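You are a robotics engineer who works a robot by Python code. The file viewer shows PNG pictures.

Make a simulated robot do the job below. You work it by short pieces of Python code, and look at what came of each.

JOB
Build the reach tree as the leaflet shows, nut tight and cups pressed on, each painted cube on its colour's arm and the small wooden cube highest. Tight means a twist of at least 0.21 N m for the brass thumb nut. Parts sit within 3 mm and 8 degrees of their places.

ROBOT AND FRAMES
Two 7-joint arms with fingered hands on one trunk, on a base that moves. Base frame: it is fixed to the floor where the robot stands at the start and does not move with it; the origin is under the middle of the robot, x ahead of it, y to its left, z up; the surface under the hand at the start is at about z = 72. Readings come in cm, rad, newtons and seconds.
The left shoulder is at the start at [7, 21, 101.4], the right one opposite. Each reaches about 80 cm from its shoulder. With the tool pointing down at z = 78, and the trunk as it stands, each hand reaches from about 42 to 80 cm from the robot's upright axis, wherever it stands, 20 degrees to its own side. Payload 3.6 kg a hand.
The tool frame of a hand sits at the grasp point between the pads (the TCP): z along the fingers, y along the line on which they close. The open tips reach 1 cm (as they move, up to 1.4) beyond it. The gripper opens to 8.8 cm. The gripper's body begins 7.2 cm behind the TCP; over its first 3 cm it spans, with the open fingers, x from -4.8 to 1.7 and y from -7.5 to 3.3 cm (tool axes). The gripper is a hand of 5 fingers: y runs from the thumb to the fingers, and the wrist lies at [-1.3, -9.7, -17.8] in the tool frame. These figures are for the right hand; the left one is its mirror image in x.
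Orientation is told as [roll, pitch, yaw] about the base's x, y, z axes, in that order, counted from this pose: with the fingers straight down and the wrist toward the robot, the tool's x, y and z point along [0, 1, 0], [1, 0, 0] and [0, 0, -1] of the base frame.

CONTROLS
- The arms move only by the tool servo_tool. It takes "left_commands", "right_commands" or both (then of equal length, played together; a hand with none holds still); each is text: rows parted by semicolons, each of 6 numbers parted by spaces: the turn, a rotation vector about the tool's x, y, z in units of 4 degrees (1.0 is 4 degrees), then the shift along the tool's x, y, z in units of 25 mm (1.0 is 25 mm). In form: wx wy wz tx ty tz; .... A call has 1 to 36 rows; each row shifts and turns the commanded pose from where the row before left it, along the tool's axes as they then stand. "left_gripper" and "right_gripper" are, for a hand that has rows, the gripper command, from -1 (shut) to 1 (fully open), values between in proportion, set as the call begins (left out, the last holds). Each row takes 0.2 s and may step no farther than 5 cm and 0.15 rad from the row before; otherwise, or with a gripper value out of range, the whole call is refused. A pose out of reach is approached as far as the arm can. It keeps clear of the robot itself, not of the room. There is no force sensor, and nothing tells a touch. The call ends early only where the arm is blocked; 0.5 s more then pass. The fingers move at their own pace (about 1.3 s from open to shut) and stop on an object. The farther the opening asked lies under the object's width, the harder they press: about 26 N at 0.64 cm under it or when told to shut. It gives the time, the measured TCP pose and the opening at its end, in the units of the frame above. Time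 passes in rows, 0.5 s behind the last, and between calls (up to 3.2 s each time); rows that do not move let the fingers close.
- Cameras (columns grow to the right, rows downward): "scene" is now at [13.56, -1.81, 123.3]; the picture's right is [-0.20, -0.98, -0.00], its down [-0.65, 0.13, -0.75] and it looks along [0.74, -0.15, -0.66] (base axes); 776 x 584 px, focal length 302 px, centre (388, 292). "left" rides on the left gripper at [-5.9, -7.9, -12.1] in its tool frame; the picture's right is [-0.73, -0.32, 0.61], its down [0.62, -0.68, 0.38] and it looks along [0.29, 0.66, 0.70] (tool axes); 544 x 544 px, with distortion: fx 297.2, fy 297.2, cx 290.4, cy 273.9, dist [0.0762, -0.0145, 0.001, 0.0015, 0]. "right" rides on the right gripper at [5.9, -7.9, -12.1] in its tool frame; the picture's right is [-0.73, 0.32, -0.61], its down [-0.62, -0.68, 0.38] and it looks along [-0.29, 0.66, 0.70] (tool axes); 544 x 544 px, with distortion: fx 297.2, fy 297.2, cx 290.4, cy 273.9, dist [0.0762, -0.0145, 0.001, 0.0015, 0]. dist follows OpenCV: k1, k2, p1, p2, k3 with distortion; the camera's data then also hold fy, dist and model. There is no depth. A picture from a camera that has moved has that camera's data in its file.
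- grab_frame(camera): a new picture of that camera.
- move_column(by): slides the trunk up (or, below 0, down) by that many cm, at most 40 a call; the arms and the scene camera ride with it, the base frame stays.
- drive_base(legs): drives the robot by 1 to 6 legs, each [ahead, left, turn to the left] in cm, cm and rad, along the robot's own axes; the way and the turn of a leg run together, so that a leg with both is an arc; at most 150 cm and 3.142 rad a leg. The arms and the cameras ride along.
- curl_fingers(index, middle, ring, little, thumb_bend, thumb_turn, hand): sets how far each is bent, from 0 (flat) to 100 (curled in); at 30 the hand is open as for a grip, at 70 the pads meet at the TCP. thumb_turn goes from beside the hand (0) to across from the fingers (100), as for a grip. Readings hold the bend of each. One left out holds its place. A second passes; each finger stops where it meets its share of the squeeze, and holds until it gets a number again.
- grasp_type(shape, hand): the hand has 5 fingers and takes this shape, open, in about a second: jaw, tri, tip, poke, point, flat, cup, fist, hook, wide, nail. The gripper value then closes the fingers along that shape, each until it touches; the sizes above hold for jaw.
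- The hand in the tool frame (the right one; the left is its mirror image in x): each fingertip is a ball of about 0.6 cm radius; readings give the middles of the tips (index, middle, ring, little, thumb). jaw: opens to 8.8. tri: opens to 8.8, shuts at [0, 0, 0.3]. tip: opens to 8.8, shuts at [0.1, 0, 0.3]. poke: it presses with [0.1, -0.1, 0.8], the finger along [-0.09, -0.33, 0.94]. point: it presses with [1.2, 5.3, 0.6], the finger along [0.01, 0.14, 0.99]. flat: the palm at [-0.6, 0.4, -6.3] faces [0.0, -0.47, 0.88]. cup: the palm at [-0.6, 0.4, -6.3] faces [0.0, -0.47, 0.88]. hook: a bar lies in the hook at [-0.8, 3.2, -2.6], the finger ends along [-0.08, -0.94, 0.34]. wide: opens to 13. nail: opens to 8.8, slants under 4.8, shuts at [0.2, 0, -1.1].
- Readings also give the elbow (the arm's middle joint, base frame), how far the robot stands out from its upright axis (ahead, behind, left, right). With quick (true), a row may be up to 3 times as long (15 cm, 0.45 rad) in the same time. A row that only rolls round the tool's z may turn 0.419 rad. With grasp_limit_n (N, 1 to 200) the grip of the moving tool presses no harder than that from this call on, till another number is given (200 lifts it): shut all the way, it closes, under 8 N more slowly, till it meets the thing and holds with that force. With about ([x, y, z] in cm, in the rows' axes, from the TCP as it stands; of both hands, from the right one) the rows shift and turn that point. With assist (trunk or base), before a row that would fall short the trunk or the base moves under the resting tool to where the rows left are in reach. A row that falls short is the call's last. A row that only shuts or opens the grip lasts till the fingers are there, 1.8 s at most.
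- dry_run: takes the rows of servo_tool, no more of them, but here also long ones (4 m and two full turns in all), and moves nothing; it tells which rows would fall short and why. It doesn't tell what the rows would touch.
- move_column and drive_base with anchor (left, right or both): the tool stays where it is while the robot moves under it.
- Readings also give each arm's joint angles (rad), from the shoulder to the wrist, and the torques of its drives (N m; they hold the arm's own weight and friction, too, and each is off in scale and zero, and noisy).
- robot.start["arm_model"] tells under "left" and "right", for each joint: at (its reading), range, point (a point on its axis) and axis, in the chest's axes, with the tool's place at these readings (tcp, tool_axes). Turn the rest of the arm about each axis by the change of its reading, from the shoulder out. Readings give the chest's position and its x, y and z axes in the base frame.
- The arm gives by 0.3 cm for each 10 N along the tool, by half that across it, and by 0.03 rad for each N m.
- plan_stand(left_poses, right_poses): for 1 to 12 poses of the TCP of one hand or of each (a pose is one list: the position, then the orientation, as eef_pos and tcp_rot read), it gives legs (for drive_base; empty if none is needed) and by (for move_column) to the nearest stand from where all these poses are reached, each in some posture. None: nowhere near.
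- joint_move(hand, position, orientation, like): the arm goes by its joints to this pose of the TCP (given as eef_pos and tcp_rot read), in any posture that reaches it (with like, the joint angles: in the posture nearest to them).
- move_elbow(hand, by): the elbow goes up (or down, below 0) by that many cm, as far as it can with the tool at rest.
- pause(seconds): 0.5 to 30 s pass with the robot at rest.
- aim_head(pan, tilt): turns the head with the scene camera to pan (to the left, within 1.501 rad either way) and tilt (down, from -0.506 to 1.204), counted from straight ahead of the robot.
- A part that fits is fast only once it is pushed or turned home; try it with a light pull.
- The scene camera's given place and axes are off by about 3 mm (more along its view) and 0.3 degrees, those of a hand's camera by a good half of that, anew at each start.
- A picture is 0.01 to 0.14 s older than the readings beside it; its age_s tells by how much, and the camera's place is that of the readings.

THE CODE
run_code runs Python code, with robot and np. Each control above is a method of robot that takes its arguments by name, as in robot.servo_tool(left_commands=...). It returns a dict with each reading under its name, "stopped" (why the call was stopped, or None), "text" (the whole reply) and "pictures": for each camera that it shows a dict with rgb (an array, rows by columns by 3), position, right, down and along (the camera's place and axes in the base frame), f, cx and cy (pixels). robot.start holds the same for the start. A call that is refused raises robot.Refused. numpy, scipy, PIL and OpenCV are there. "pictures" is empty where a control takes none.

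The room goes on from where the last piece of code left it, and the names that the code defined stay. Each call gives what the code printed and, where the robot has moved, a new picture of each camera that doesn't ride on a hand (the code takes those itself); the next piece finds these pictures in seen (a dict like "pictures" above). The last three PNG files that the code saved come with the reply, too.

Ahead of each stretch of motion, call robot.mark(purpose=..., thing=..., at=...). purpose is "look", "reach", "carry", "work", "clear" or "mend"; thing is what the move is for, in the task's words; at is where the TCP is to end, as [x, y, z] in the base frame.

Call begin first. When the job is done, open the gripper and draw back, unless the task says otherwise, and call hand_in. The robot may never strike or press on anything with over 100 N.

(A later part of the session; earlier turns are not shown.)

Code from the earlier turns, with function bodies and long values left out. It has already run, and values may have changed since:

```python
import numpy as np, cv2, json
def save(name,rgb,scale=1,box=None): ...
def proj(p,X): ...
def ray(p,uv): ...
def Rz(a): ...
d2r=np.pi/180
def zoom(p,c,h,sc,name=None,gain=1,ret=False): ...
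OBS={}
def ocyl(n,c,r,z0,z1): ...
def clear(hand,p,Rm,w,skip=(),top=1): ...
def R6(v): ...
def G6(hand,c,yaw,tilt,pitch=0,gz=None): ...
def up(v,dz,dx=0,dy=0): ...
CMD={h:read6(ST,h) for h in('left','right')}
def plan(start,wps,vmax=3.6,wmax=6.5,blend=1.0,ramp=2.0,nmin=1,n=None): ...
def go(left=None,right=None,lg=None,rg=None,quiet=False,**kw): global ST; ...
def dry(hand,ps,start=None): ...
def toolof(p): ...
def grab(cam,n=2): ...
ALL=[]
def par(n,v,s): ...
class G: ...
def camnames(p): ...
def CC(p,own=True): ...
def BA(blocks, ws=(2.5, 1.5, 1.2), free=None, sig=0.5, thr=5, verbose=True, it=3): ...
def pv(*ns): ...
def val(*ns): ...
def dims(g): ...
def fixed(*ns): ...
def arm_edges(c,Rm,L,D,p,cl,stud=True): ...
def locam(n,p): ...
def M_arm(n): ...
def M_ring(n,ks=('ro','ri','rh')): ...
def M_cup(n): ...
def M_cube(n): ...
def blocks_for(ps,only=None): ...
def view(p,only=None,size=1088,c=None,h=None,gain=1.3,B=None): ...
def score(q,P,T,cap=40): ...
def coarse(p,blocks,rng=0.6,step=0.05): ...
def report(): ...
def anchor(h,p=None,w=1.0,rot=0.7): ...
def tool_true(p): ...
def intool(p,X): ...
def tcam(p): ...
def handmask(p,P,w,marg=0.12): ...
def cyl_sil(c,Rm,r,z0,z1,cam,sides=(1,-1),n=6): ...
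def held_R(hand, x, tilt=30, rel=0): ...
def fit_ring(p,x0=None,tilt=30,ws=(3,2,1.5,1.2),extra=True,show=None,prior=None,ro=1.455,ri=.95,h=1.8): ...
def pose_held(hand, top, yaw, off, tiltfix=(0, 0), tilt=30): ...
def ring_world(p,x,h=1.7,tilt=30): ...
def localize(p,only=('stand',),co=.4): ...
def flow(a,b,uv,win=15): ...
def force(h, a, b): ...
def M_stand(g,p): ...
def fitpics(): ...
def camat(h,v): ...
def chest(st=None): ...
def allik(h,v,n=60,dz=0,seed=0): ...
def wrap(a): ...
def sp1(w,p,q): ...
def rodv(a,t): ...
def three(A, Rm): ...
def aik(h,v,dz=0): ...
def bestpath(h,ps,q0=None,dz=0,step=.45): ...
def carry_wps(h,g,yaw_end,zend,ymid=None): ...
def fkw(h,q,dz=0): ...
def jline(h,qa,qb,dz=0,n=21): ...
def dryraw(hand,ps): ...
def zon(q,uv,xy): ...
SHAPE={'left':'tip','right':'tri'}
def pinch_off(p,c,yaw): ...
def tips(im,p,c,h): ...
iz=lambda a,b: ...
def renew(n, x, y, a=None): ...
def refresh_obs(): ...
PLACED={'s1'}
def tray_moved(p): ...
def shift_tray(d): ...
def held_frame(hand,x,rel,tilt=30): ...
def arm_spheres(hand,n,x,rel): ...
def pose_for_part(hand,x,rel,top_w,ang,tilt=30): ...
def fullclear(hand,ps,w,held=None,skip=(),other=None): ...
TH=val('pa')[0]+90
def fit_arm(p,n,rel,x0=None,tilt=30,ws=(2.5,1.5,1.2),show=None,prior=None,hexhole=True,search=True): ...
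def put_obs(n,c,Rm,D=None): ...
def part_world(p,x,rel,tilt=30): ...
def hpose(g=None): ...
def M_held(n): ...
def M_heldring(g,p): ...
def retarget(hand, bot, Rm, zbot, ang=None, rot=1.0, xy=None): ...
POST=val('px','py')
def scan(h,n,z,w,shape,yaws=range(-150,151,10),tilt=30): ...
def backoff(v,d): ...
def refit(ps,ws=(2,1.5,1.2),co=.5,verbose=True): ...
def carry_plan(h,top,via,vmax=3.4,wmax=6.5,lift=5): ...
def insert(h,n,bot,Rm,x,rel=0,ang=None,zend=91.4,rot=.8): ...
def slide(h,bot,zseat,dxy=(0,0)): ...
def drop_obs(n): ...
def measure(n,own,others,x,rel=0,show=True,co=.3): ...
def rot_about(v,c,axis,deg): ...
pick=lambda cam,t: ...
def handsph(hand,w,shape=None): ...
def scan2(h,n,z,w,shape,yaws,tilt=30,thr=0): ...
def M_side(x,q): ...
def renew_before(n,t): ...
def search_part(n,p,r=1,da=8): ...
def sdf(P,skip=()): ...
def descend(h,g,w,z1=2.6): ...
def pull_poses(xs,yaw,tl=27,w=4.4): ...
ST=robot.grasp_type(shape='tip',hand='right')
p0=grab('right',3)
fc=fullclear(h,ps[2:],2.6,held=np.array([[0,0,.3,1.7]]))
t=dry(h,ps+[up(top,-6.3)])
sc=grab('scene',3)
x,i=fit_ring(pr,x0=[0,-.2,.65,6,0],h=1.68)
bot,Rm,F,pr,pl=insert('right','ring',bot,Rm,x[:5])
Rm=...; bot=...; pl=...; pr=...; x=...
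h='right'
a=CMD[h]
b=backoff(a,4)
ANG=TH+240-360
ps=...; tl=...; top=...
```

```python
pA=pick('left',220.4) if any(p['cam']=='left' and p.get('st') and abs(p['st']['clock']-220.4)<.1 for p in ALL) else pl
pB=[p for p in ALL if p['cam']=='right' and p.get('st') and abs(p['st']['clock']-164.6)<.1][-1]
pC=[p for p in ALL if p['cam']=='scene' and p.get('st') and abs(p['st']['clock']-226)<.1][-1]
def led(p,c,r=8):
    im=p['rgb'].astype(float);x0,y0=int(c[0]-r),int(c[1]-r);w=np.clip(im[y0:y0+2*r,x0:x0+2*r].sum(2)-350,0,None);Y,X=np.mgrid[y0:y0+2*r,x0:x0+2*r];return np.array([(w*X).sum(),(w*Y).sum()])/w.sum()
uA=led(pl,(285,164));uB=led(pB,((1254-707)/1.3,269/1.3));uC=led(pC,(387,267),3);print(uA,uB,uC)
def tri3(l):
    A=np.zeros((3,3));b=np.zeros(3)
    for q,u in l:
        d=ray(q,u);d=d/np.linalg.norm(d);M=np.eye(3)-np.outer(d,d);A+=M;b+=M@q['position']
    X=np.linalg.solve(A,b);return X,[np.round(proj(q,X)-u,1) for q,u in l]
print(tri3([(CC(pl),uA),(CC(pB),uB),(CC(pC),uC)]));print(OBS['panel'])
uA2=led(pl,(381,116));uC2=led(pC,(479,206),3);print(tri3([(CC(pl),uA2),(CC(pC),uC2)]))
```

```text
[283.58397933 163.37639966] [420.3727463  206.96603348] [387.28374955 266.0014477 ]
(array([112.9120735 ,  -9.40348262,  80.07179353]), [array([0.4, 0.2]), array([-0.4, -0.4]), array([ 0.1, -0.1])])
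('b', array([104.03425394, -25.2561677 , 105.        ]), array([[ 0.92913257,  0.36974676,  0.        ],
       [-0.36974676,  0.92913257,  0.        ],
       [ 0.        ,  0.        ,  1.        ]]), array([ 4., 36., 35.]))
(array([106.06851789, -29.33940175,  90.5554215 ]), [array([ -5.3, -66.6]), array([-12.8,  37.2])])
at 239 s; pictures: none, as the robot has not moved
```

```python
tl,yaw=18,138;b=backoff(a,5.5)
g=G6(h,(*val('whitex','whitey'),73.42),yaw,tl);pre=up(g,4.5)
ps=plan(a,[b,np.r_[77,-3,96,tl,0,50],np.r_[56,-13,86,tl,0,yaw-20],pre],blend=.8,ramp=2.5,vmax=4,wmax=7.5)
fc=fullclear(h,ps,4.4,skip=('t_s5',));t=dry(h,ps+[g]);print(fc,t);assert 'every' in t and fc[0][0]>.4
robot.mark(purpose='clear',thing='spacer',at=list(b[:3]))
go(right=[CMD['right']],rg=4.4,quiet=True)
STACK=90.65
robot.mark(purpose='reach',thing='white arm',at=list(g[:3]))
go(right=ps)
ST=robot.grasp_type(shape='tri',hand='right');SHAPE['right']='tri'
pr=grab('right',3);pl=grab('left',3);sc=grab('scene',3)
refit([pr,sc,pl]);print(val('whitex','whitey','whitea'))
im=view(pr,size=1088,c=(272,272),h=272);save('a.png',tips(im,pr,(272,272),272))
save('b.png',pl['rgb'],1.5)
```

```text
[(0.51, 'post', 'curled', 0), (0.9, 'stub', 'curled', 0), (1.15, 'purple_hub', 'thumb', 0), (2.47, 'purple_bar', 'thumb', 0), (2.92, 'white_hub', 'nail', 20)] every row is in reach
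TEXT ["right joints allow a turn about the tool's z of: [1.222, -1.047]"]
TEXT ["right joints allow a turn about the tool's z of: [0.873, -2.967]"]
right at [ 51.72 -15.32  78.42  18.16  -0.11 137.8 ] err [-0.1   0.18  0.21  0.16 -0.11 -0.2 ] open 4.4 
   q [1.293, 1.038, -1.88, 2.224, 1.857, -1.237, -1.201] elbow [54.62, -43.04, 105.82]
stopped None t 246.4 chest [27.96, 1.51, 111.6]
BA n 704 sd 0.268
right own [-0.04 -0.13  0.13 -0.12  0.02  0.  ] tool [ 51.64 -15.33  78.49  18.22  -0.26 137.81] cmd [ 51.82 -15.5   78.21  18.     0.   138.  ]
left own [0.06 0.07 0.03 0.11 0.01 0.11] tool [ 85.03  21.93  94.14 -29.92   0.14 -34.73] cmd [ 85.  22.  94. -30.   0. -35.]
[ 51.78357691 -15.57909292  73.68976319]
at 247 s; pictures: scene, a.png, b.png
```

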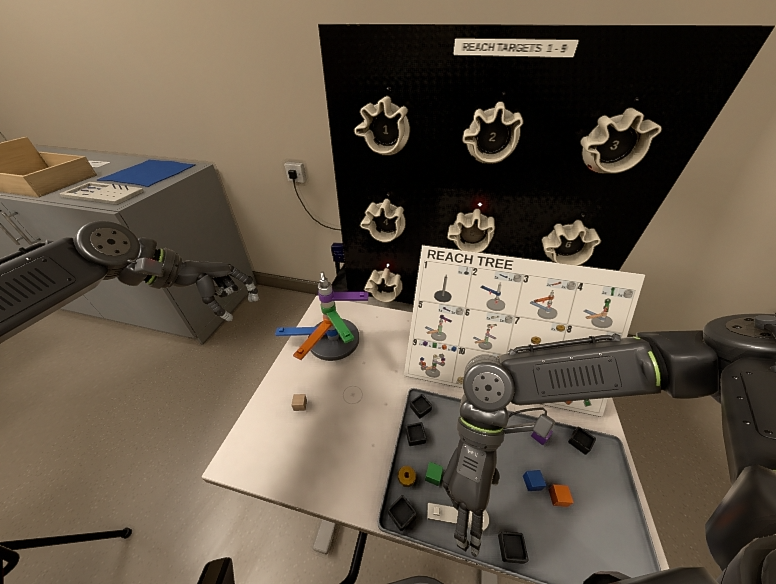

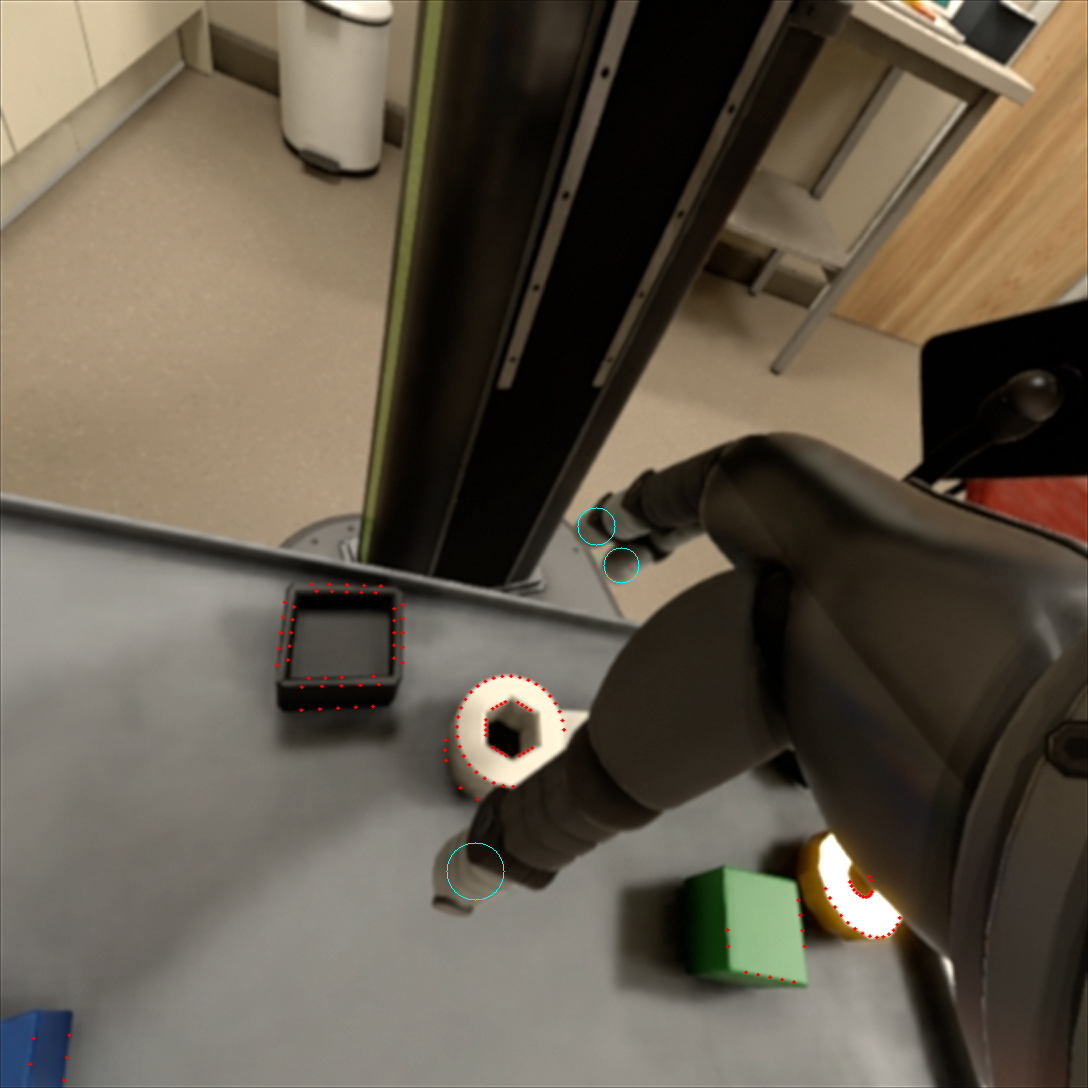

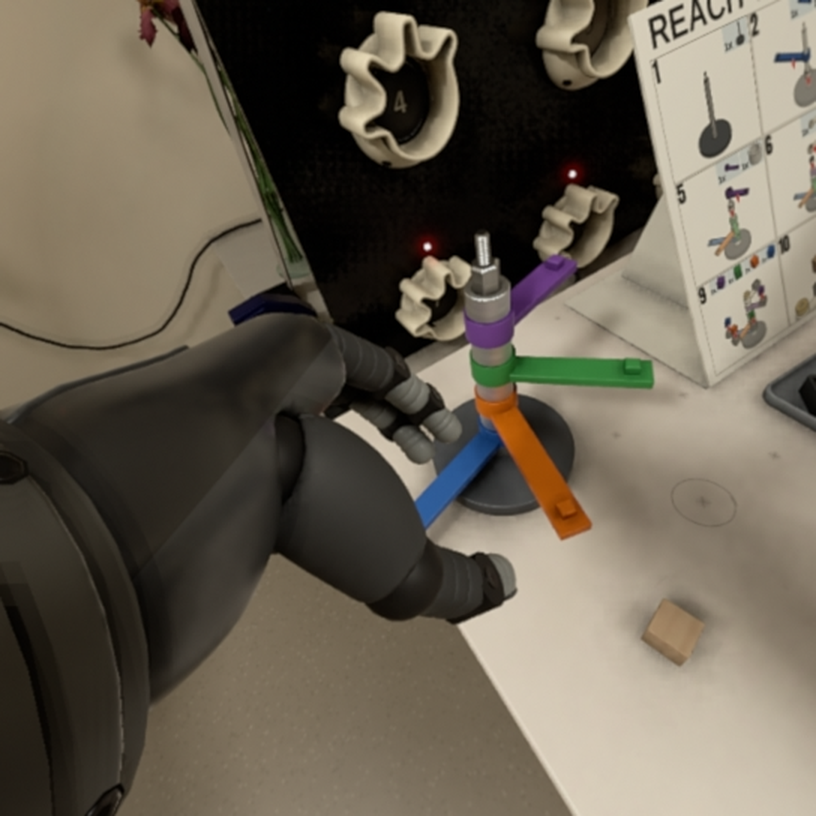

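```python
anchor('right',pr)
c=np.r_[val('whitex','whitey'),73.38]+Rz(yaw*d2r)@[0,-.08,0]
g=G6('right',c,yaw,tl);print(clear('right',g[:3],R6(g),4.3,top=5))
descend('right',g,4.3)
pr=grab('right',3);pr['zlo']=STACK+.4
localize(pr,only=('c4','k_green','nut','white'))
print(pinch_off(pr,np.r_[val('whitex','whitey'),74.3],yaw),ST['right_fingertips'])
im=view(pr,size=1000,c=(272,340),h=140);save('a.png',tips(im,pr,(272,340),140))
rel=val('whitea')[0]-yaw
x,i=fit_arm(pr,'white',rel,x0=[0,-.1,.85,12,0,0]);print(x.round(2),i)
```

```text
anchor right [-0.16  0.18  0.27  0.2  -0.22 -0.19]
[(0.18, 'table', 'nail'), (0.44, 'white_hub', 'thumb'), (0.45, 'white_bar', 'index'), (1.62, 'rim1', 'index'), (2.26, 'white_stud', 'curled')]
TEXT ["right joints allow a turn about the tool's z of: [1.222, -2.443]"]
right at [ 52.05 -15.73  73.67  18.05   0.23 138.25] err [ 0.15 -0.28  0.    0.05  0.23  0.25] open 4.25 
   q [1.196, 0.984, -1.908, 2.108, 1.785, -1.182, -1.274] elbow [55.33, -41.83, 103.74]
stopped None t 249.7 chest [27.97, 1.51, 111.6]
F [0.2 0.1 1.6]
loc n 89 sd 0.43 own [ 0.07 -0.15 -0.07 -0.11 -0.07  0.06] tool [ 51.97 -15.57  73.7   18.03   0.08 138.26] cmd [ 51.9  -15.45  73.67  18.     0.   138.  ]
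[0.14 0.04 0.89] [[0.61, 2.65, 0.27], [-0.75, 2.67, 0.33], [-2.05, -0.53, -4.72], [-3.12, -0.72, -5.18], [0.06, -2.73, 0.18]]
[ 0.17 -0.12  0.77 12.57  1.2  -8.48] {'n': 45, 'sd': np.float64(0.3), 'se': array([0.03 , 0.011, 0.049, 0.718, 0.727, 3.645])}
at 250 s; pictures: scene, a.png
```

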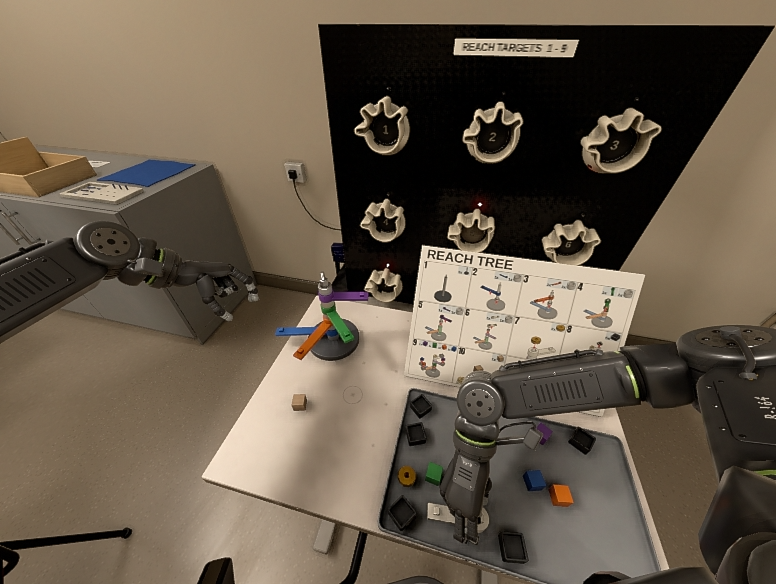

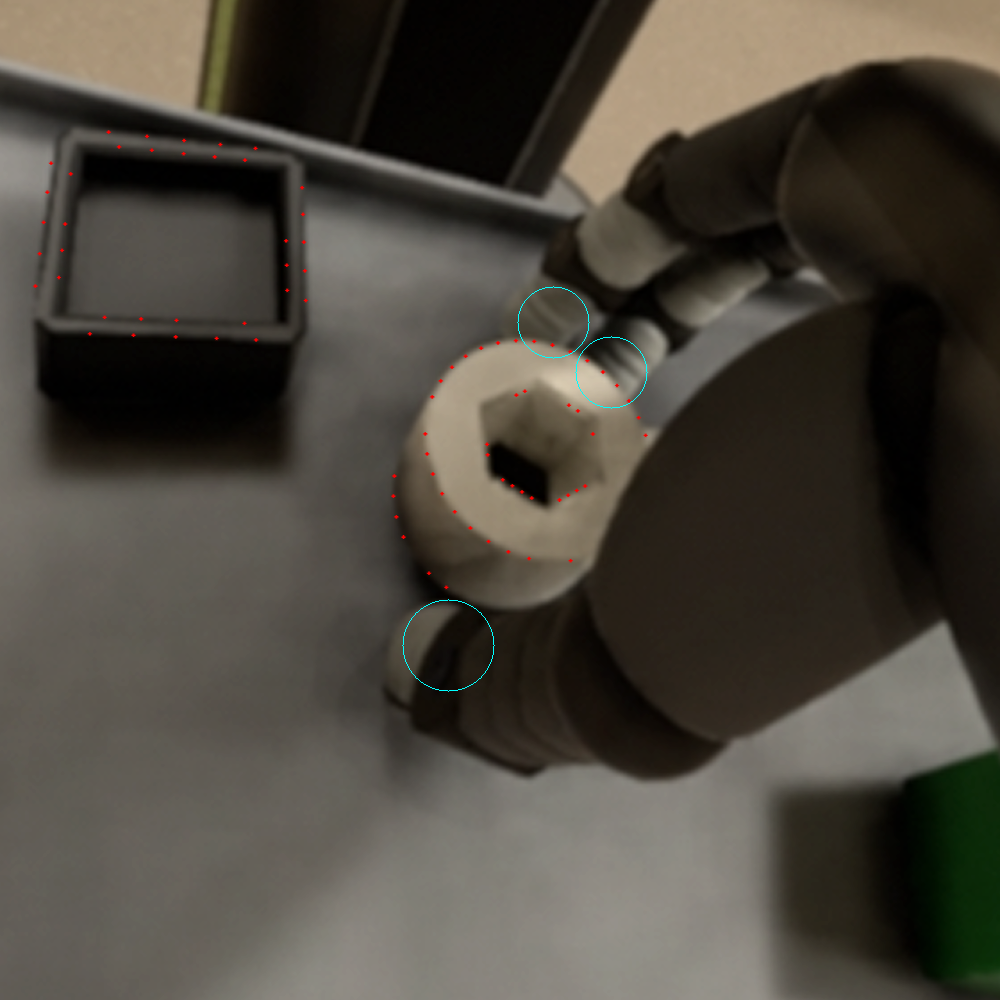

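```python
go(right=[CMD['right']],rg=0,grasp_limit_n=22,quiet=True);print(ST['right_opening'],ST['right_fingertips'])
pr=grab('right',3)
x,i=fit_arm(pr,'white',rel,x0=[-.1,-.15,.85,12,0,0],search=False);print(x.round(2),i)
assert 2.2<ST['right_opening']<3.2 and x[2]>.55 and abs(x[1])<.4
drop_obs('white')
x=np.array([-.14,-.3,.85,15,0,0.])
top=pose_for_part(h,x,rel,np.r_[POST,95.3+1.94],ANG);print(top)
a=CMD[h]
ps=plan(a,[up(a,5),np.r_[60,-9,89,tl,0,100],np.r_[78,0,98,tl,0,50],up(top,1.8,-2,-1),top],vmax=3.4,wmax=6.5,blend=.8,ramp=2.5)
fc=fullclear(h,ps[1:],2.5,held=arm_spheres(h,'white',x,rel));t=dry(h,ps+[up(top,-4.7)]);print(len(ps),fc,t);assert 'every' in t and fc[0][0]>.15 and len(ps)<=36
robot.mark(purpose='carry',thing='white arm',at=list(up(top,-4.7)[:3]))
go(right=ps);print(ST['right_fingertips'])
pr=grab('right',3);pl=grab('left',3);sc=grab('scene',3)
x,i=fit_arm(pr,'white',rel,x0=x,show='b.png');print(x.round(2),i)
save('c.png',np.hstack([pl['rgb'],pr['rgb']]),1.3)
```

```text
TEXT ["right joints allow a turn about the tool's z of: [1.222, -2.443]"]
2.74 [[0.68, 1.94, 0.38], [-0.84, 1.89, 0.26], [-2.11, -0.71, -4.93], [-2.96, -0.81, -5.4], [0.02, -1.95, 0.23]]
[ 0.22 -0.12  0.29 16.05 -2.7   2.4 ] {'n': 37, 'sd': np.float64(0.3), 'se': array([0.048, 0.015, 0.078, 0.824, 0.932, 2.233])}
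Traceback (most recent call last):
  File "code156", line 4, in <module>
    assert 2.2<ST['right_opening']<3.2 and x[2]>.55 and abs(x[1])<.4
           ^^^^^^^^^^^^^^^^^^^^^^^^^^^^^^^^^^^^^^^^^^^^^^^^^^^^^^^^^
AssertionError
at 251 s; pictures: scene
```

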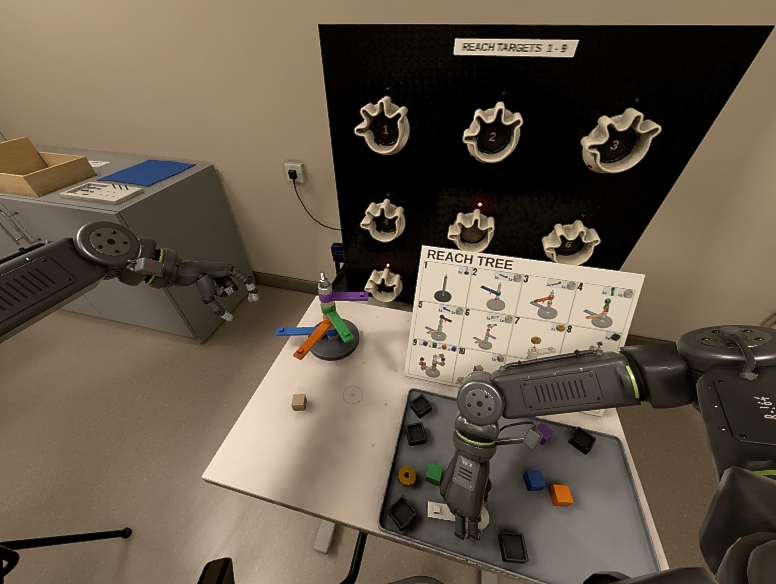

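```python
x,i=fit_arm(pr,'white',rel,x0=[-.1,-.15,.85,12,0,0],search=False,prior=None,show='b.png')
p_=pick('right',249.7)
save('a.png',np.hstack([tips(zoom(p,(272,320),70,5,gain=1.5)[0],p,(272,320),70) for p in(p_,pr)]))
```

```text
at 251 s; pictures: b.png, a.png
```

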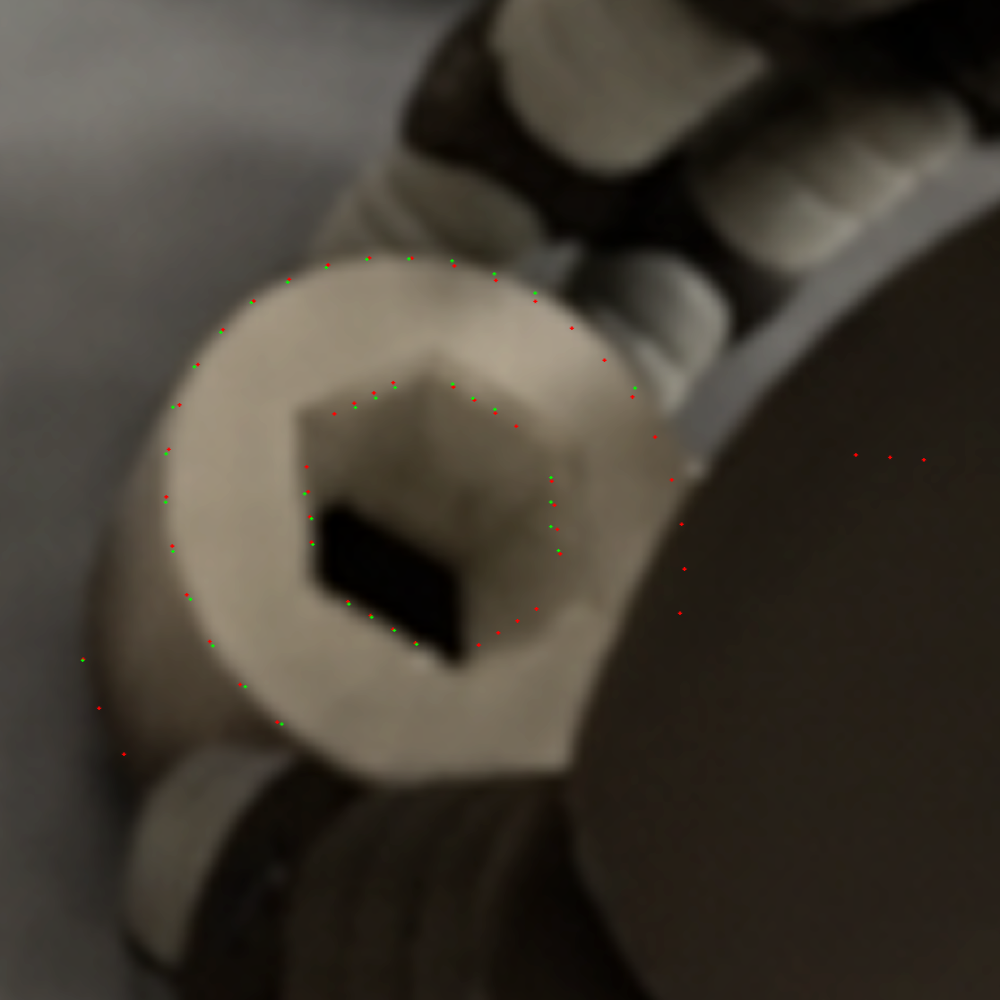

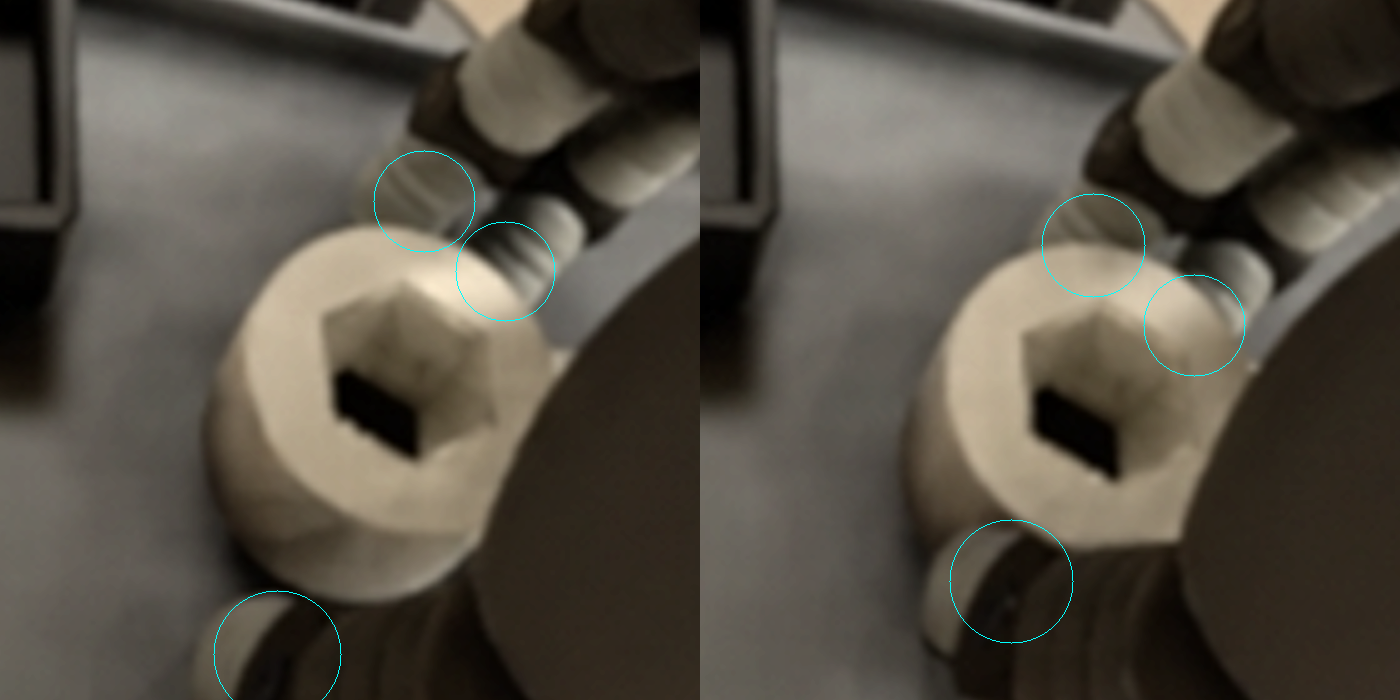

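```python
sc=grab('scene',3);sc['zlo']=91;refit([sc],verbose=False);a0=val('whitea')[0]
renew_before('white',250.5);print(search_part('white',sc,r=.4,da=6));refit([sc]);print(a0,val('whitex','whitey','whitea'))
rel=val('whitea')[0]-138.2
drop_obs('white')
x=np.array([-.14,-.28,.85,15,0,0.])
top=pose_for_part(h,x,rel,np.r_[POST,95.3+1.94],ANG);print(top)
a=CMD[h]
ps=plan(a,[up(a,5),np.r_[60,-9,89,tl,0,100],np.r_[78,0,98,tl,0,50],up(top,1.8,-2,-1),top],vmax=3.4,wmax=6.5,blend=.8,ramp=2.5)
fc=fullclear(h,ps[1:],2.5,held=arm_spheres(h,'white',x,rel));t=dry(h,ps+[up(top,-4.7)]);print(len(ps),fc,t);assert 'every' in t and fc[0][0]>.15 and len(ps)<=36
robot.mark(purpose='carry',thing='white arm',at=list(up(top,-4.7)[:3]))
go(right=ps);print(ST['right_fingertips'])
pr=grab('right',3);pl=grab('left',3);sc=grab('scene',3)
x,i=fit_arm(pr,'white',rel,x0=x,show='b.png');print(x.round(2),i)
save('c.png',np.hstack([pl['rgb'],pr['rgb']]),1.3)
```

```text
(np.float32(414.13992), np.float64(0.09999999999999987), np.float64(-1.1102230246251565e-16), np.float64(-1.0))
BA n 461 sd 0.233
73.5940088377625 [ 51.97990021 -15.67919656  72.71661048]
[93.28723084  7.34396319 96.63627146 15.          0.         28.40939921]
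23 [(1.43, 'stub', 'held', 21), (1.8, 'c3', 'held', 0), (2.19, 'table', 'held', 0), (2.25, 'k_green', 'held', 0), (2.5, 'c4', 'held', 0)] every row is in reach
TEXT ["right joints allow a turn about the tool's z of: [1.222, -0.873]"]
right at [93.36  7.32 96.5  14.73  0.06 28.76] err [ 0.07 -0.02 -0.14 -0.27  0.06  0.35] open 2.4 
   q [1.705, 0.291, -1.752, 1.124, 1.7, -0.81, 0.485] elbow [66.49, -23.09, 115.2]
stopped None t 256.8 chest [28.19, 1.56, 111.68]
[[0.85, 1.81, 0.34], [-0.7, 1.88, 0.3], [-2.12, -0.38, -5.47], [-3.13, -0.44, -5.97], [0.02, -1.95, 0.23]]
[-0.13 -0.24  0.85 16.86  1.6   3.14] {'n': 37, 'sd': np.float64(0.16), 'se': array([0.012, 0.003, 0.021, 0.317, 0.332, 0.803])}
at 257 s; pictures: scene, b.png, c.png
```

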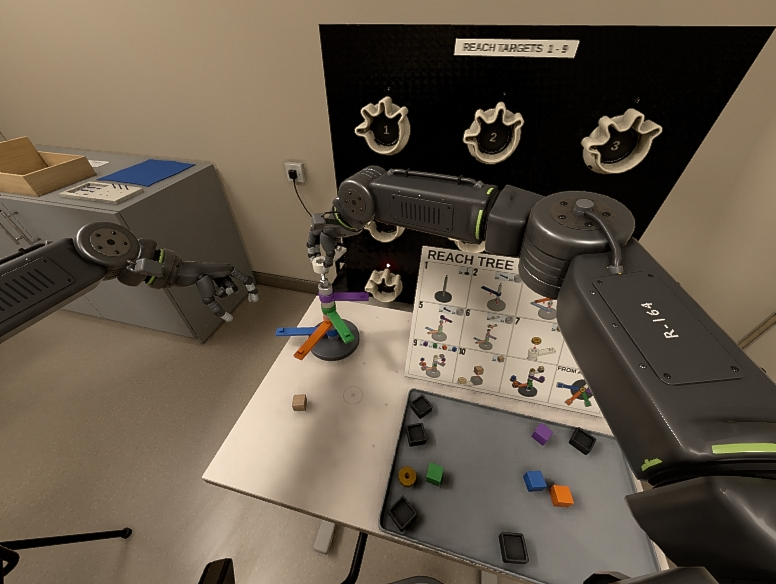

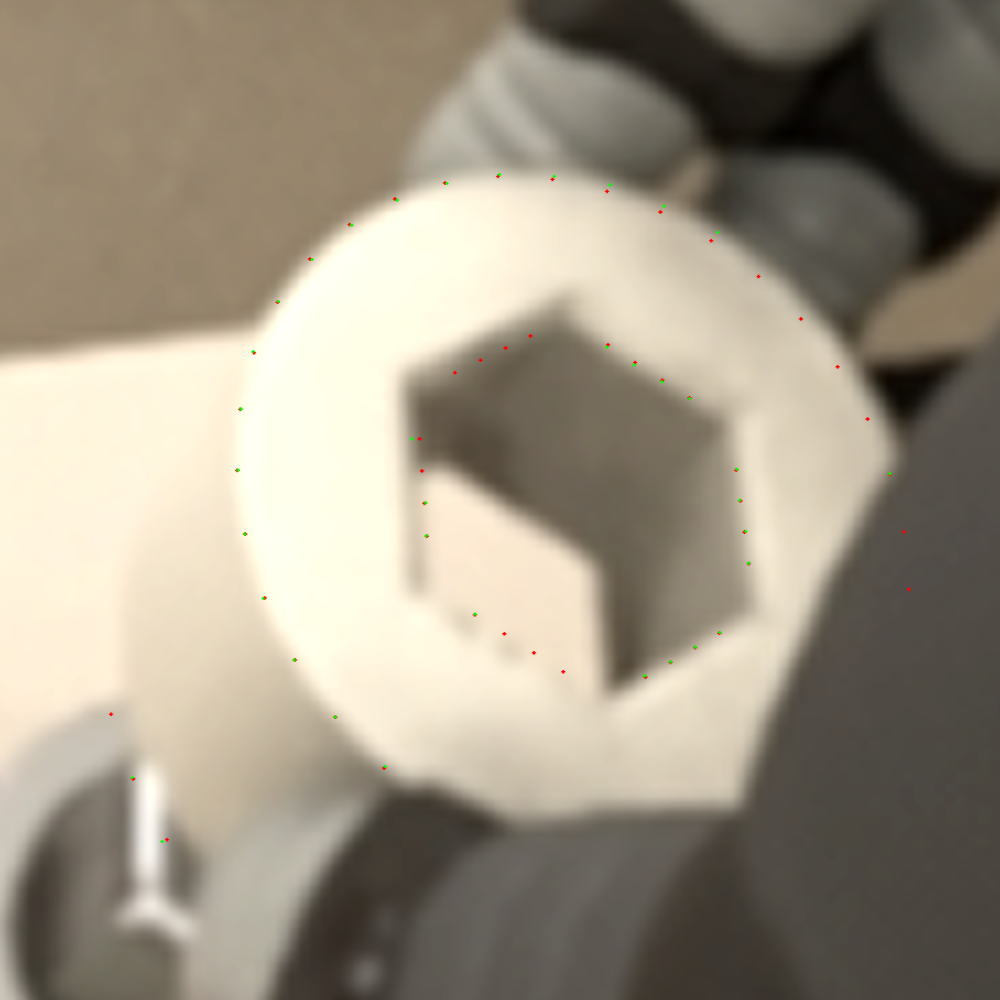

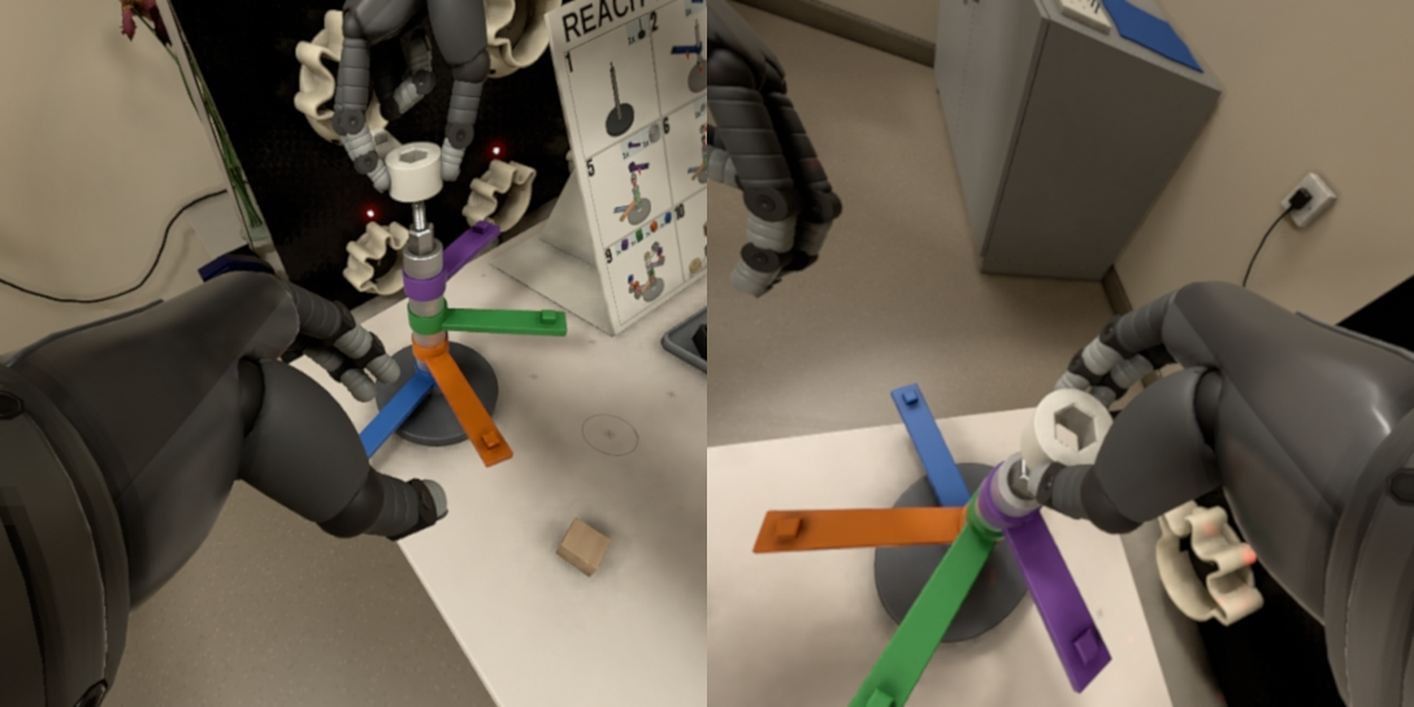

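```python
x[5]=1.0
bot,Rm=measure('white',pr,[pl,sc],x,rel)
save('b.png',view(sc,size=900,c=(330,262),h=25))
```

```text
one cam [ 0.06 -0.03] 97.0 | joint top [ 0.08 -0.02] bot [ 0.07  -0.046] zbot 95.08 tilt [-0.8  0.3] dir -33.9 vs flats 3.2 se [0.03 0.02 0.02 0.39 0.35 0.26] in hand [-0.11 -0.25  0.83 14.74  0.29  2.94]
at 257 s; pictures: a.png, b.png
```

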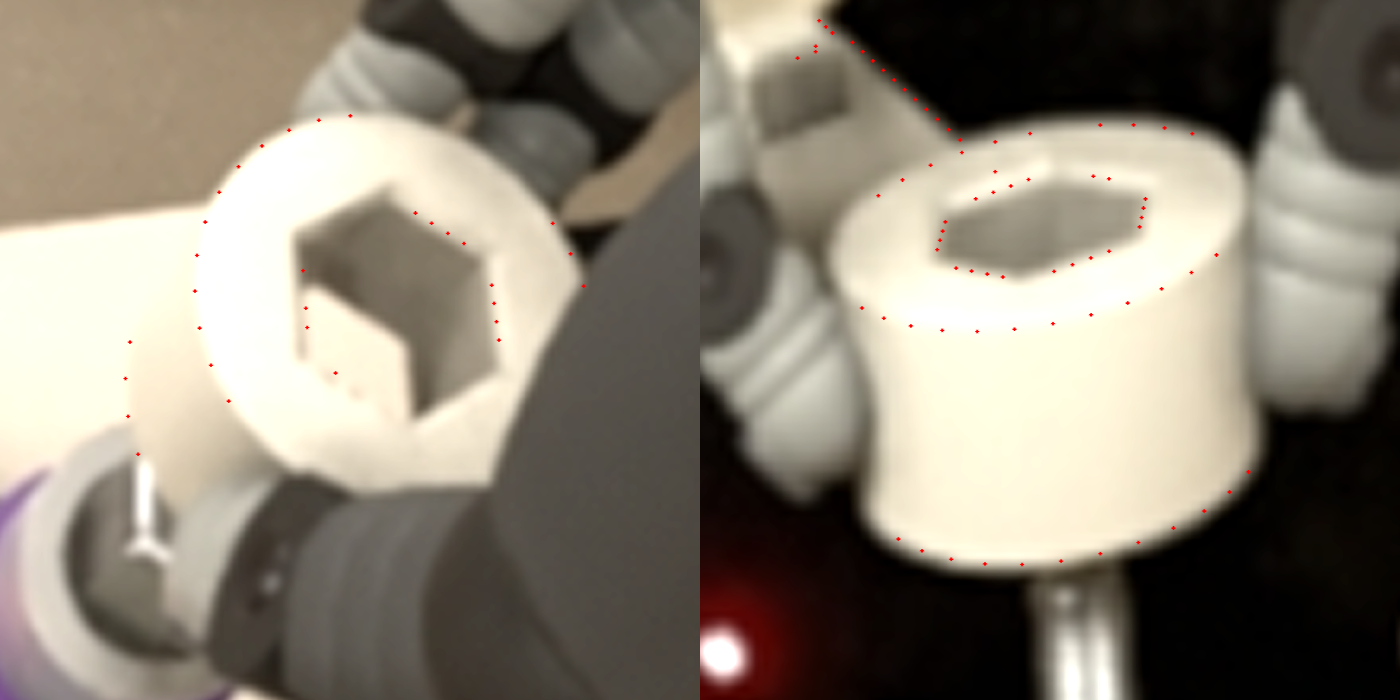

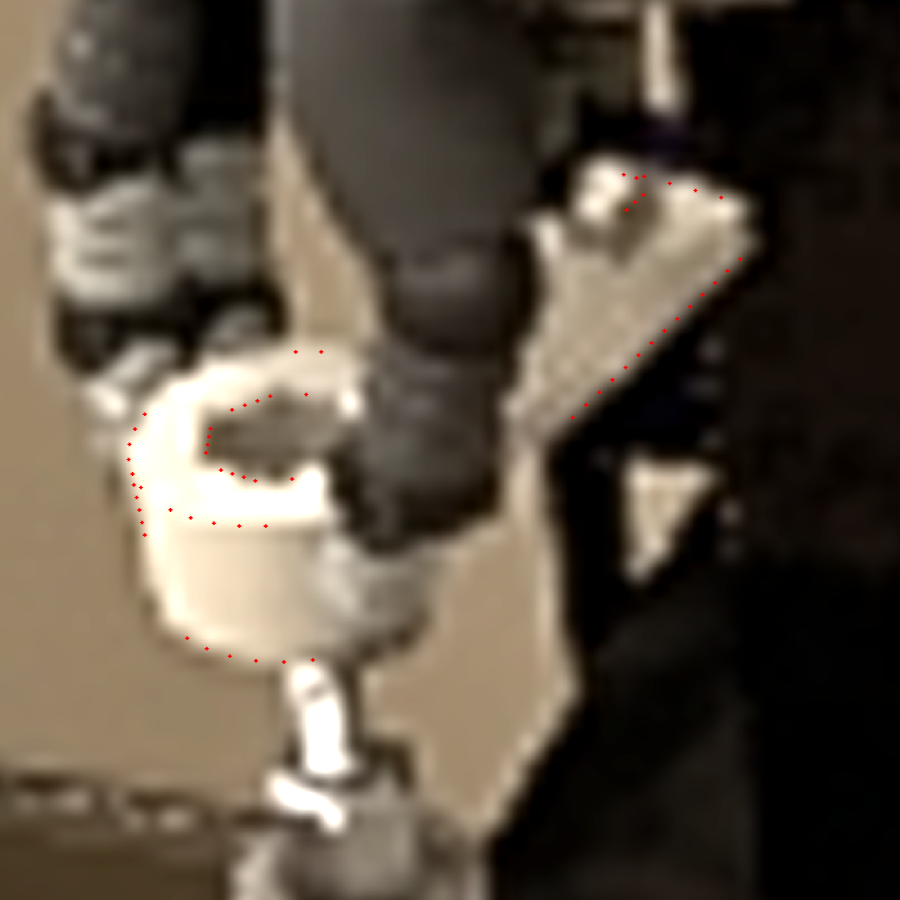

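```python
x=measure.x.copy()
bot,Rm,F,pr,pl=insert('right','white',bot,Rm,x,rel,ANG,zend=91.3)
```

```text
TEXT ["right joints allow a turn about the tool's z of: [1.396, -0.873]"]
right at [93.15  7.32 92.87 15.24 -0.52 25.38] err [-0.06 -0.05  0.01 -0.16  0.02  0.17] open 2.39 
   q [1.698, 0.297, -1.847, 1.18, 1.635, -0.707, 0.634] elbow [66.31, -23.2, 114.06]
stopped None t 258.9 chest [28.25, 1.62, 111.33]
force [ 1.7 -1.4  1.5]
one cam [-0.08 -0.02] 93.36 | joint top [-0.08 -0.02] bot [-0.059 -0.062] zbot 91.5 tilt [-1.2 -0.7] dir -36.4 vs flats 0.7 se [0.03 0.03 0.04 0.51 0.43 0.36] in hand [-0.13 -0.27  0.88 13.4   0.03  3.84]
at 259 s; pictures: scene, a.png
```

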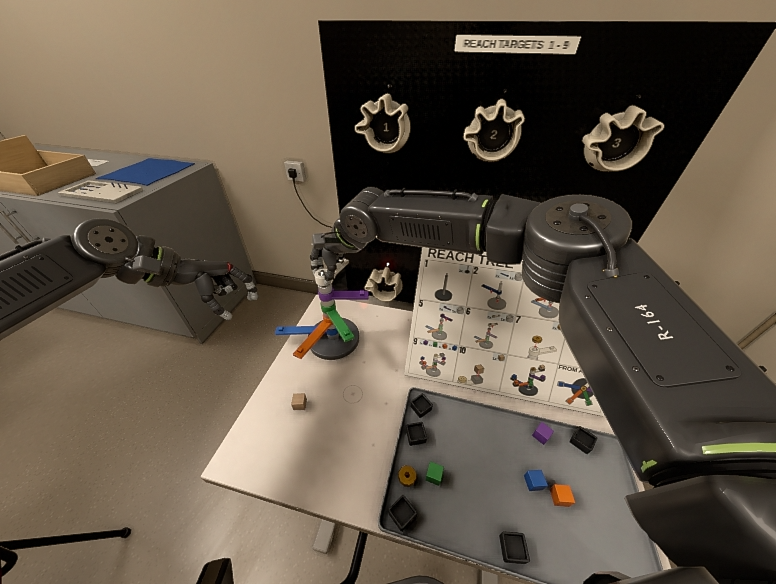

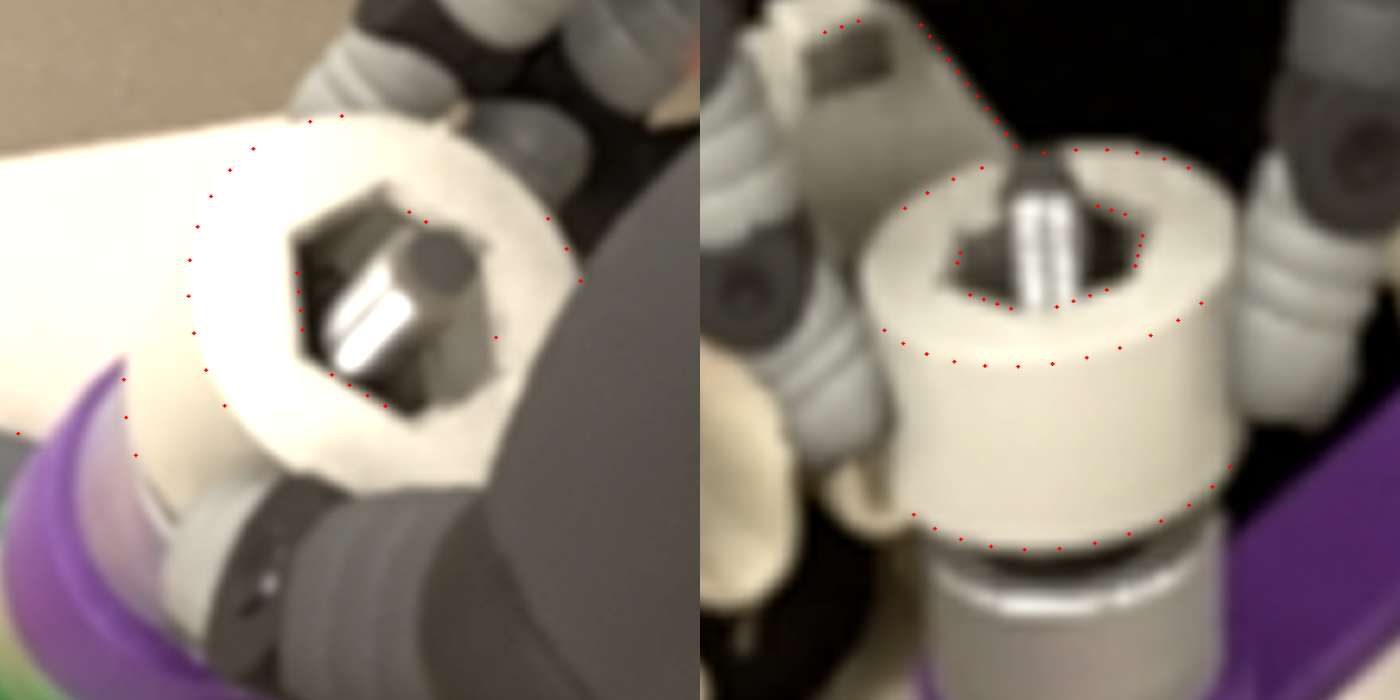

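```python
x=measure.x.copy();ref=ST;a=CMD['right']
go(right=plan(a,[up(a,90.35-bot[2],.03,.03)],vmax=.5,ramp=1));print('F',force('right',ref,ST))
pr=grab('right',3);pl=grab('left',3);sc=grab('scene',3)
bot,Rm=measure('white',pr,[pl,sc],x,rel)
save('b.png',zoom(pl,(335,260),110,4.5,gain=1.1)[0])
```

```text
TEXT ["right joints allow a turn about the tool's z of: [1.396, -0.873]"]
right at [93.23  7.44 91.94 15.36 -0.74 25.32] err [-0.01  0.04  0.23 -0.04 -0.21  0.11] open 2.12 
   q [1.677, 0.293, -1.85, 1.171, 1.621, -0.688, 0.635] elbow [66.34, -23.03, 113.42]
stopped None t 260.2 chest [28.08, 1.44, 111.22]
F [-3.2  0.3  5. ]
one cam [-0.1   0.04] 92.52 | joint top [-0.03  0.06] bot [-0.1    0.019] zbot 90.65 tilt [-1.3  2. ] dir -37.2 vs flats -0.1 se [0.03 0.02 0.03 0.56 0.52 0.32] in hand [-0.06 -0.27  0.94 14.39  2.69  3.34]
at 260 s; pictures: scene, a.png, b.png
```

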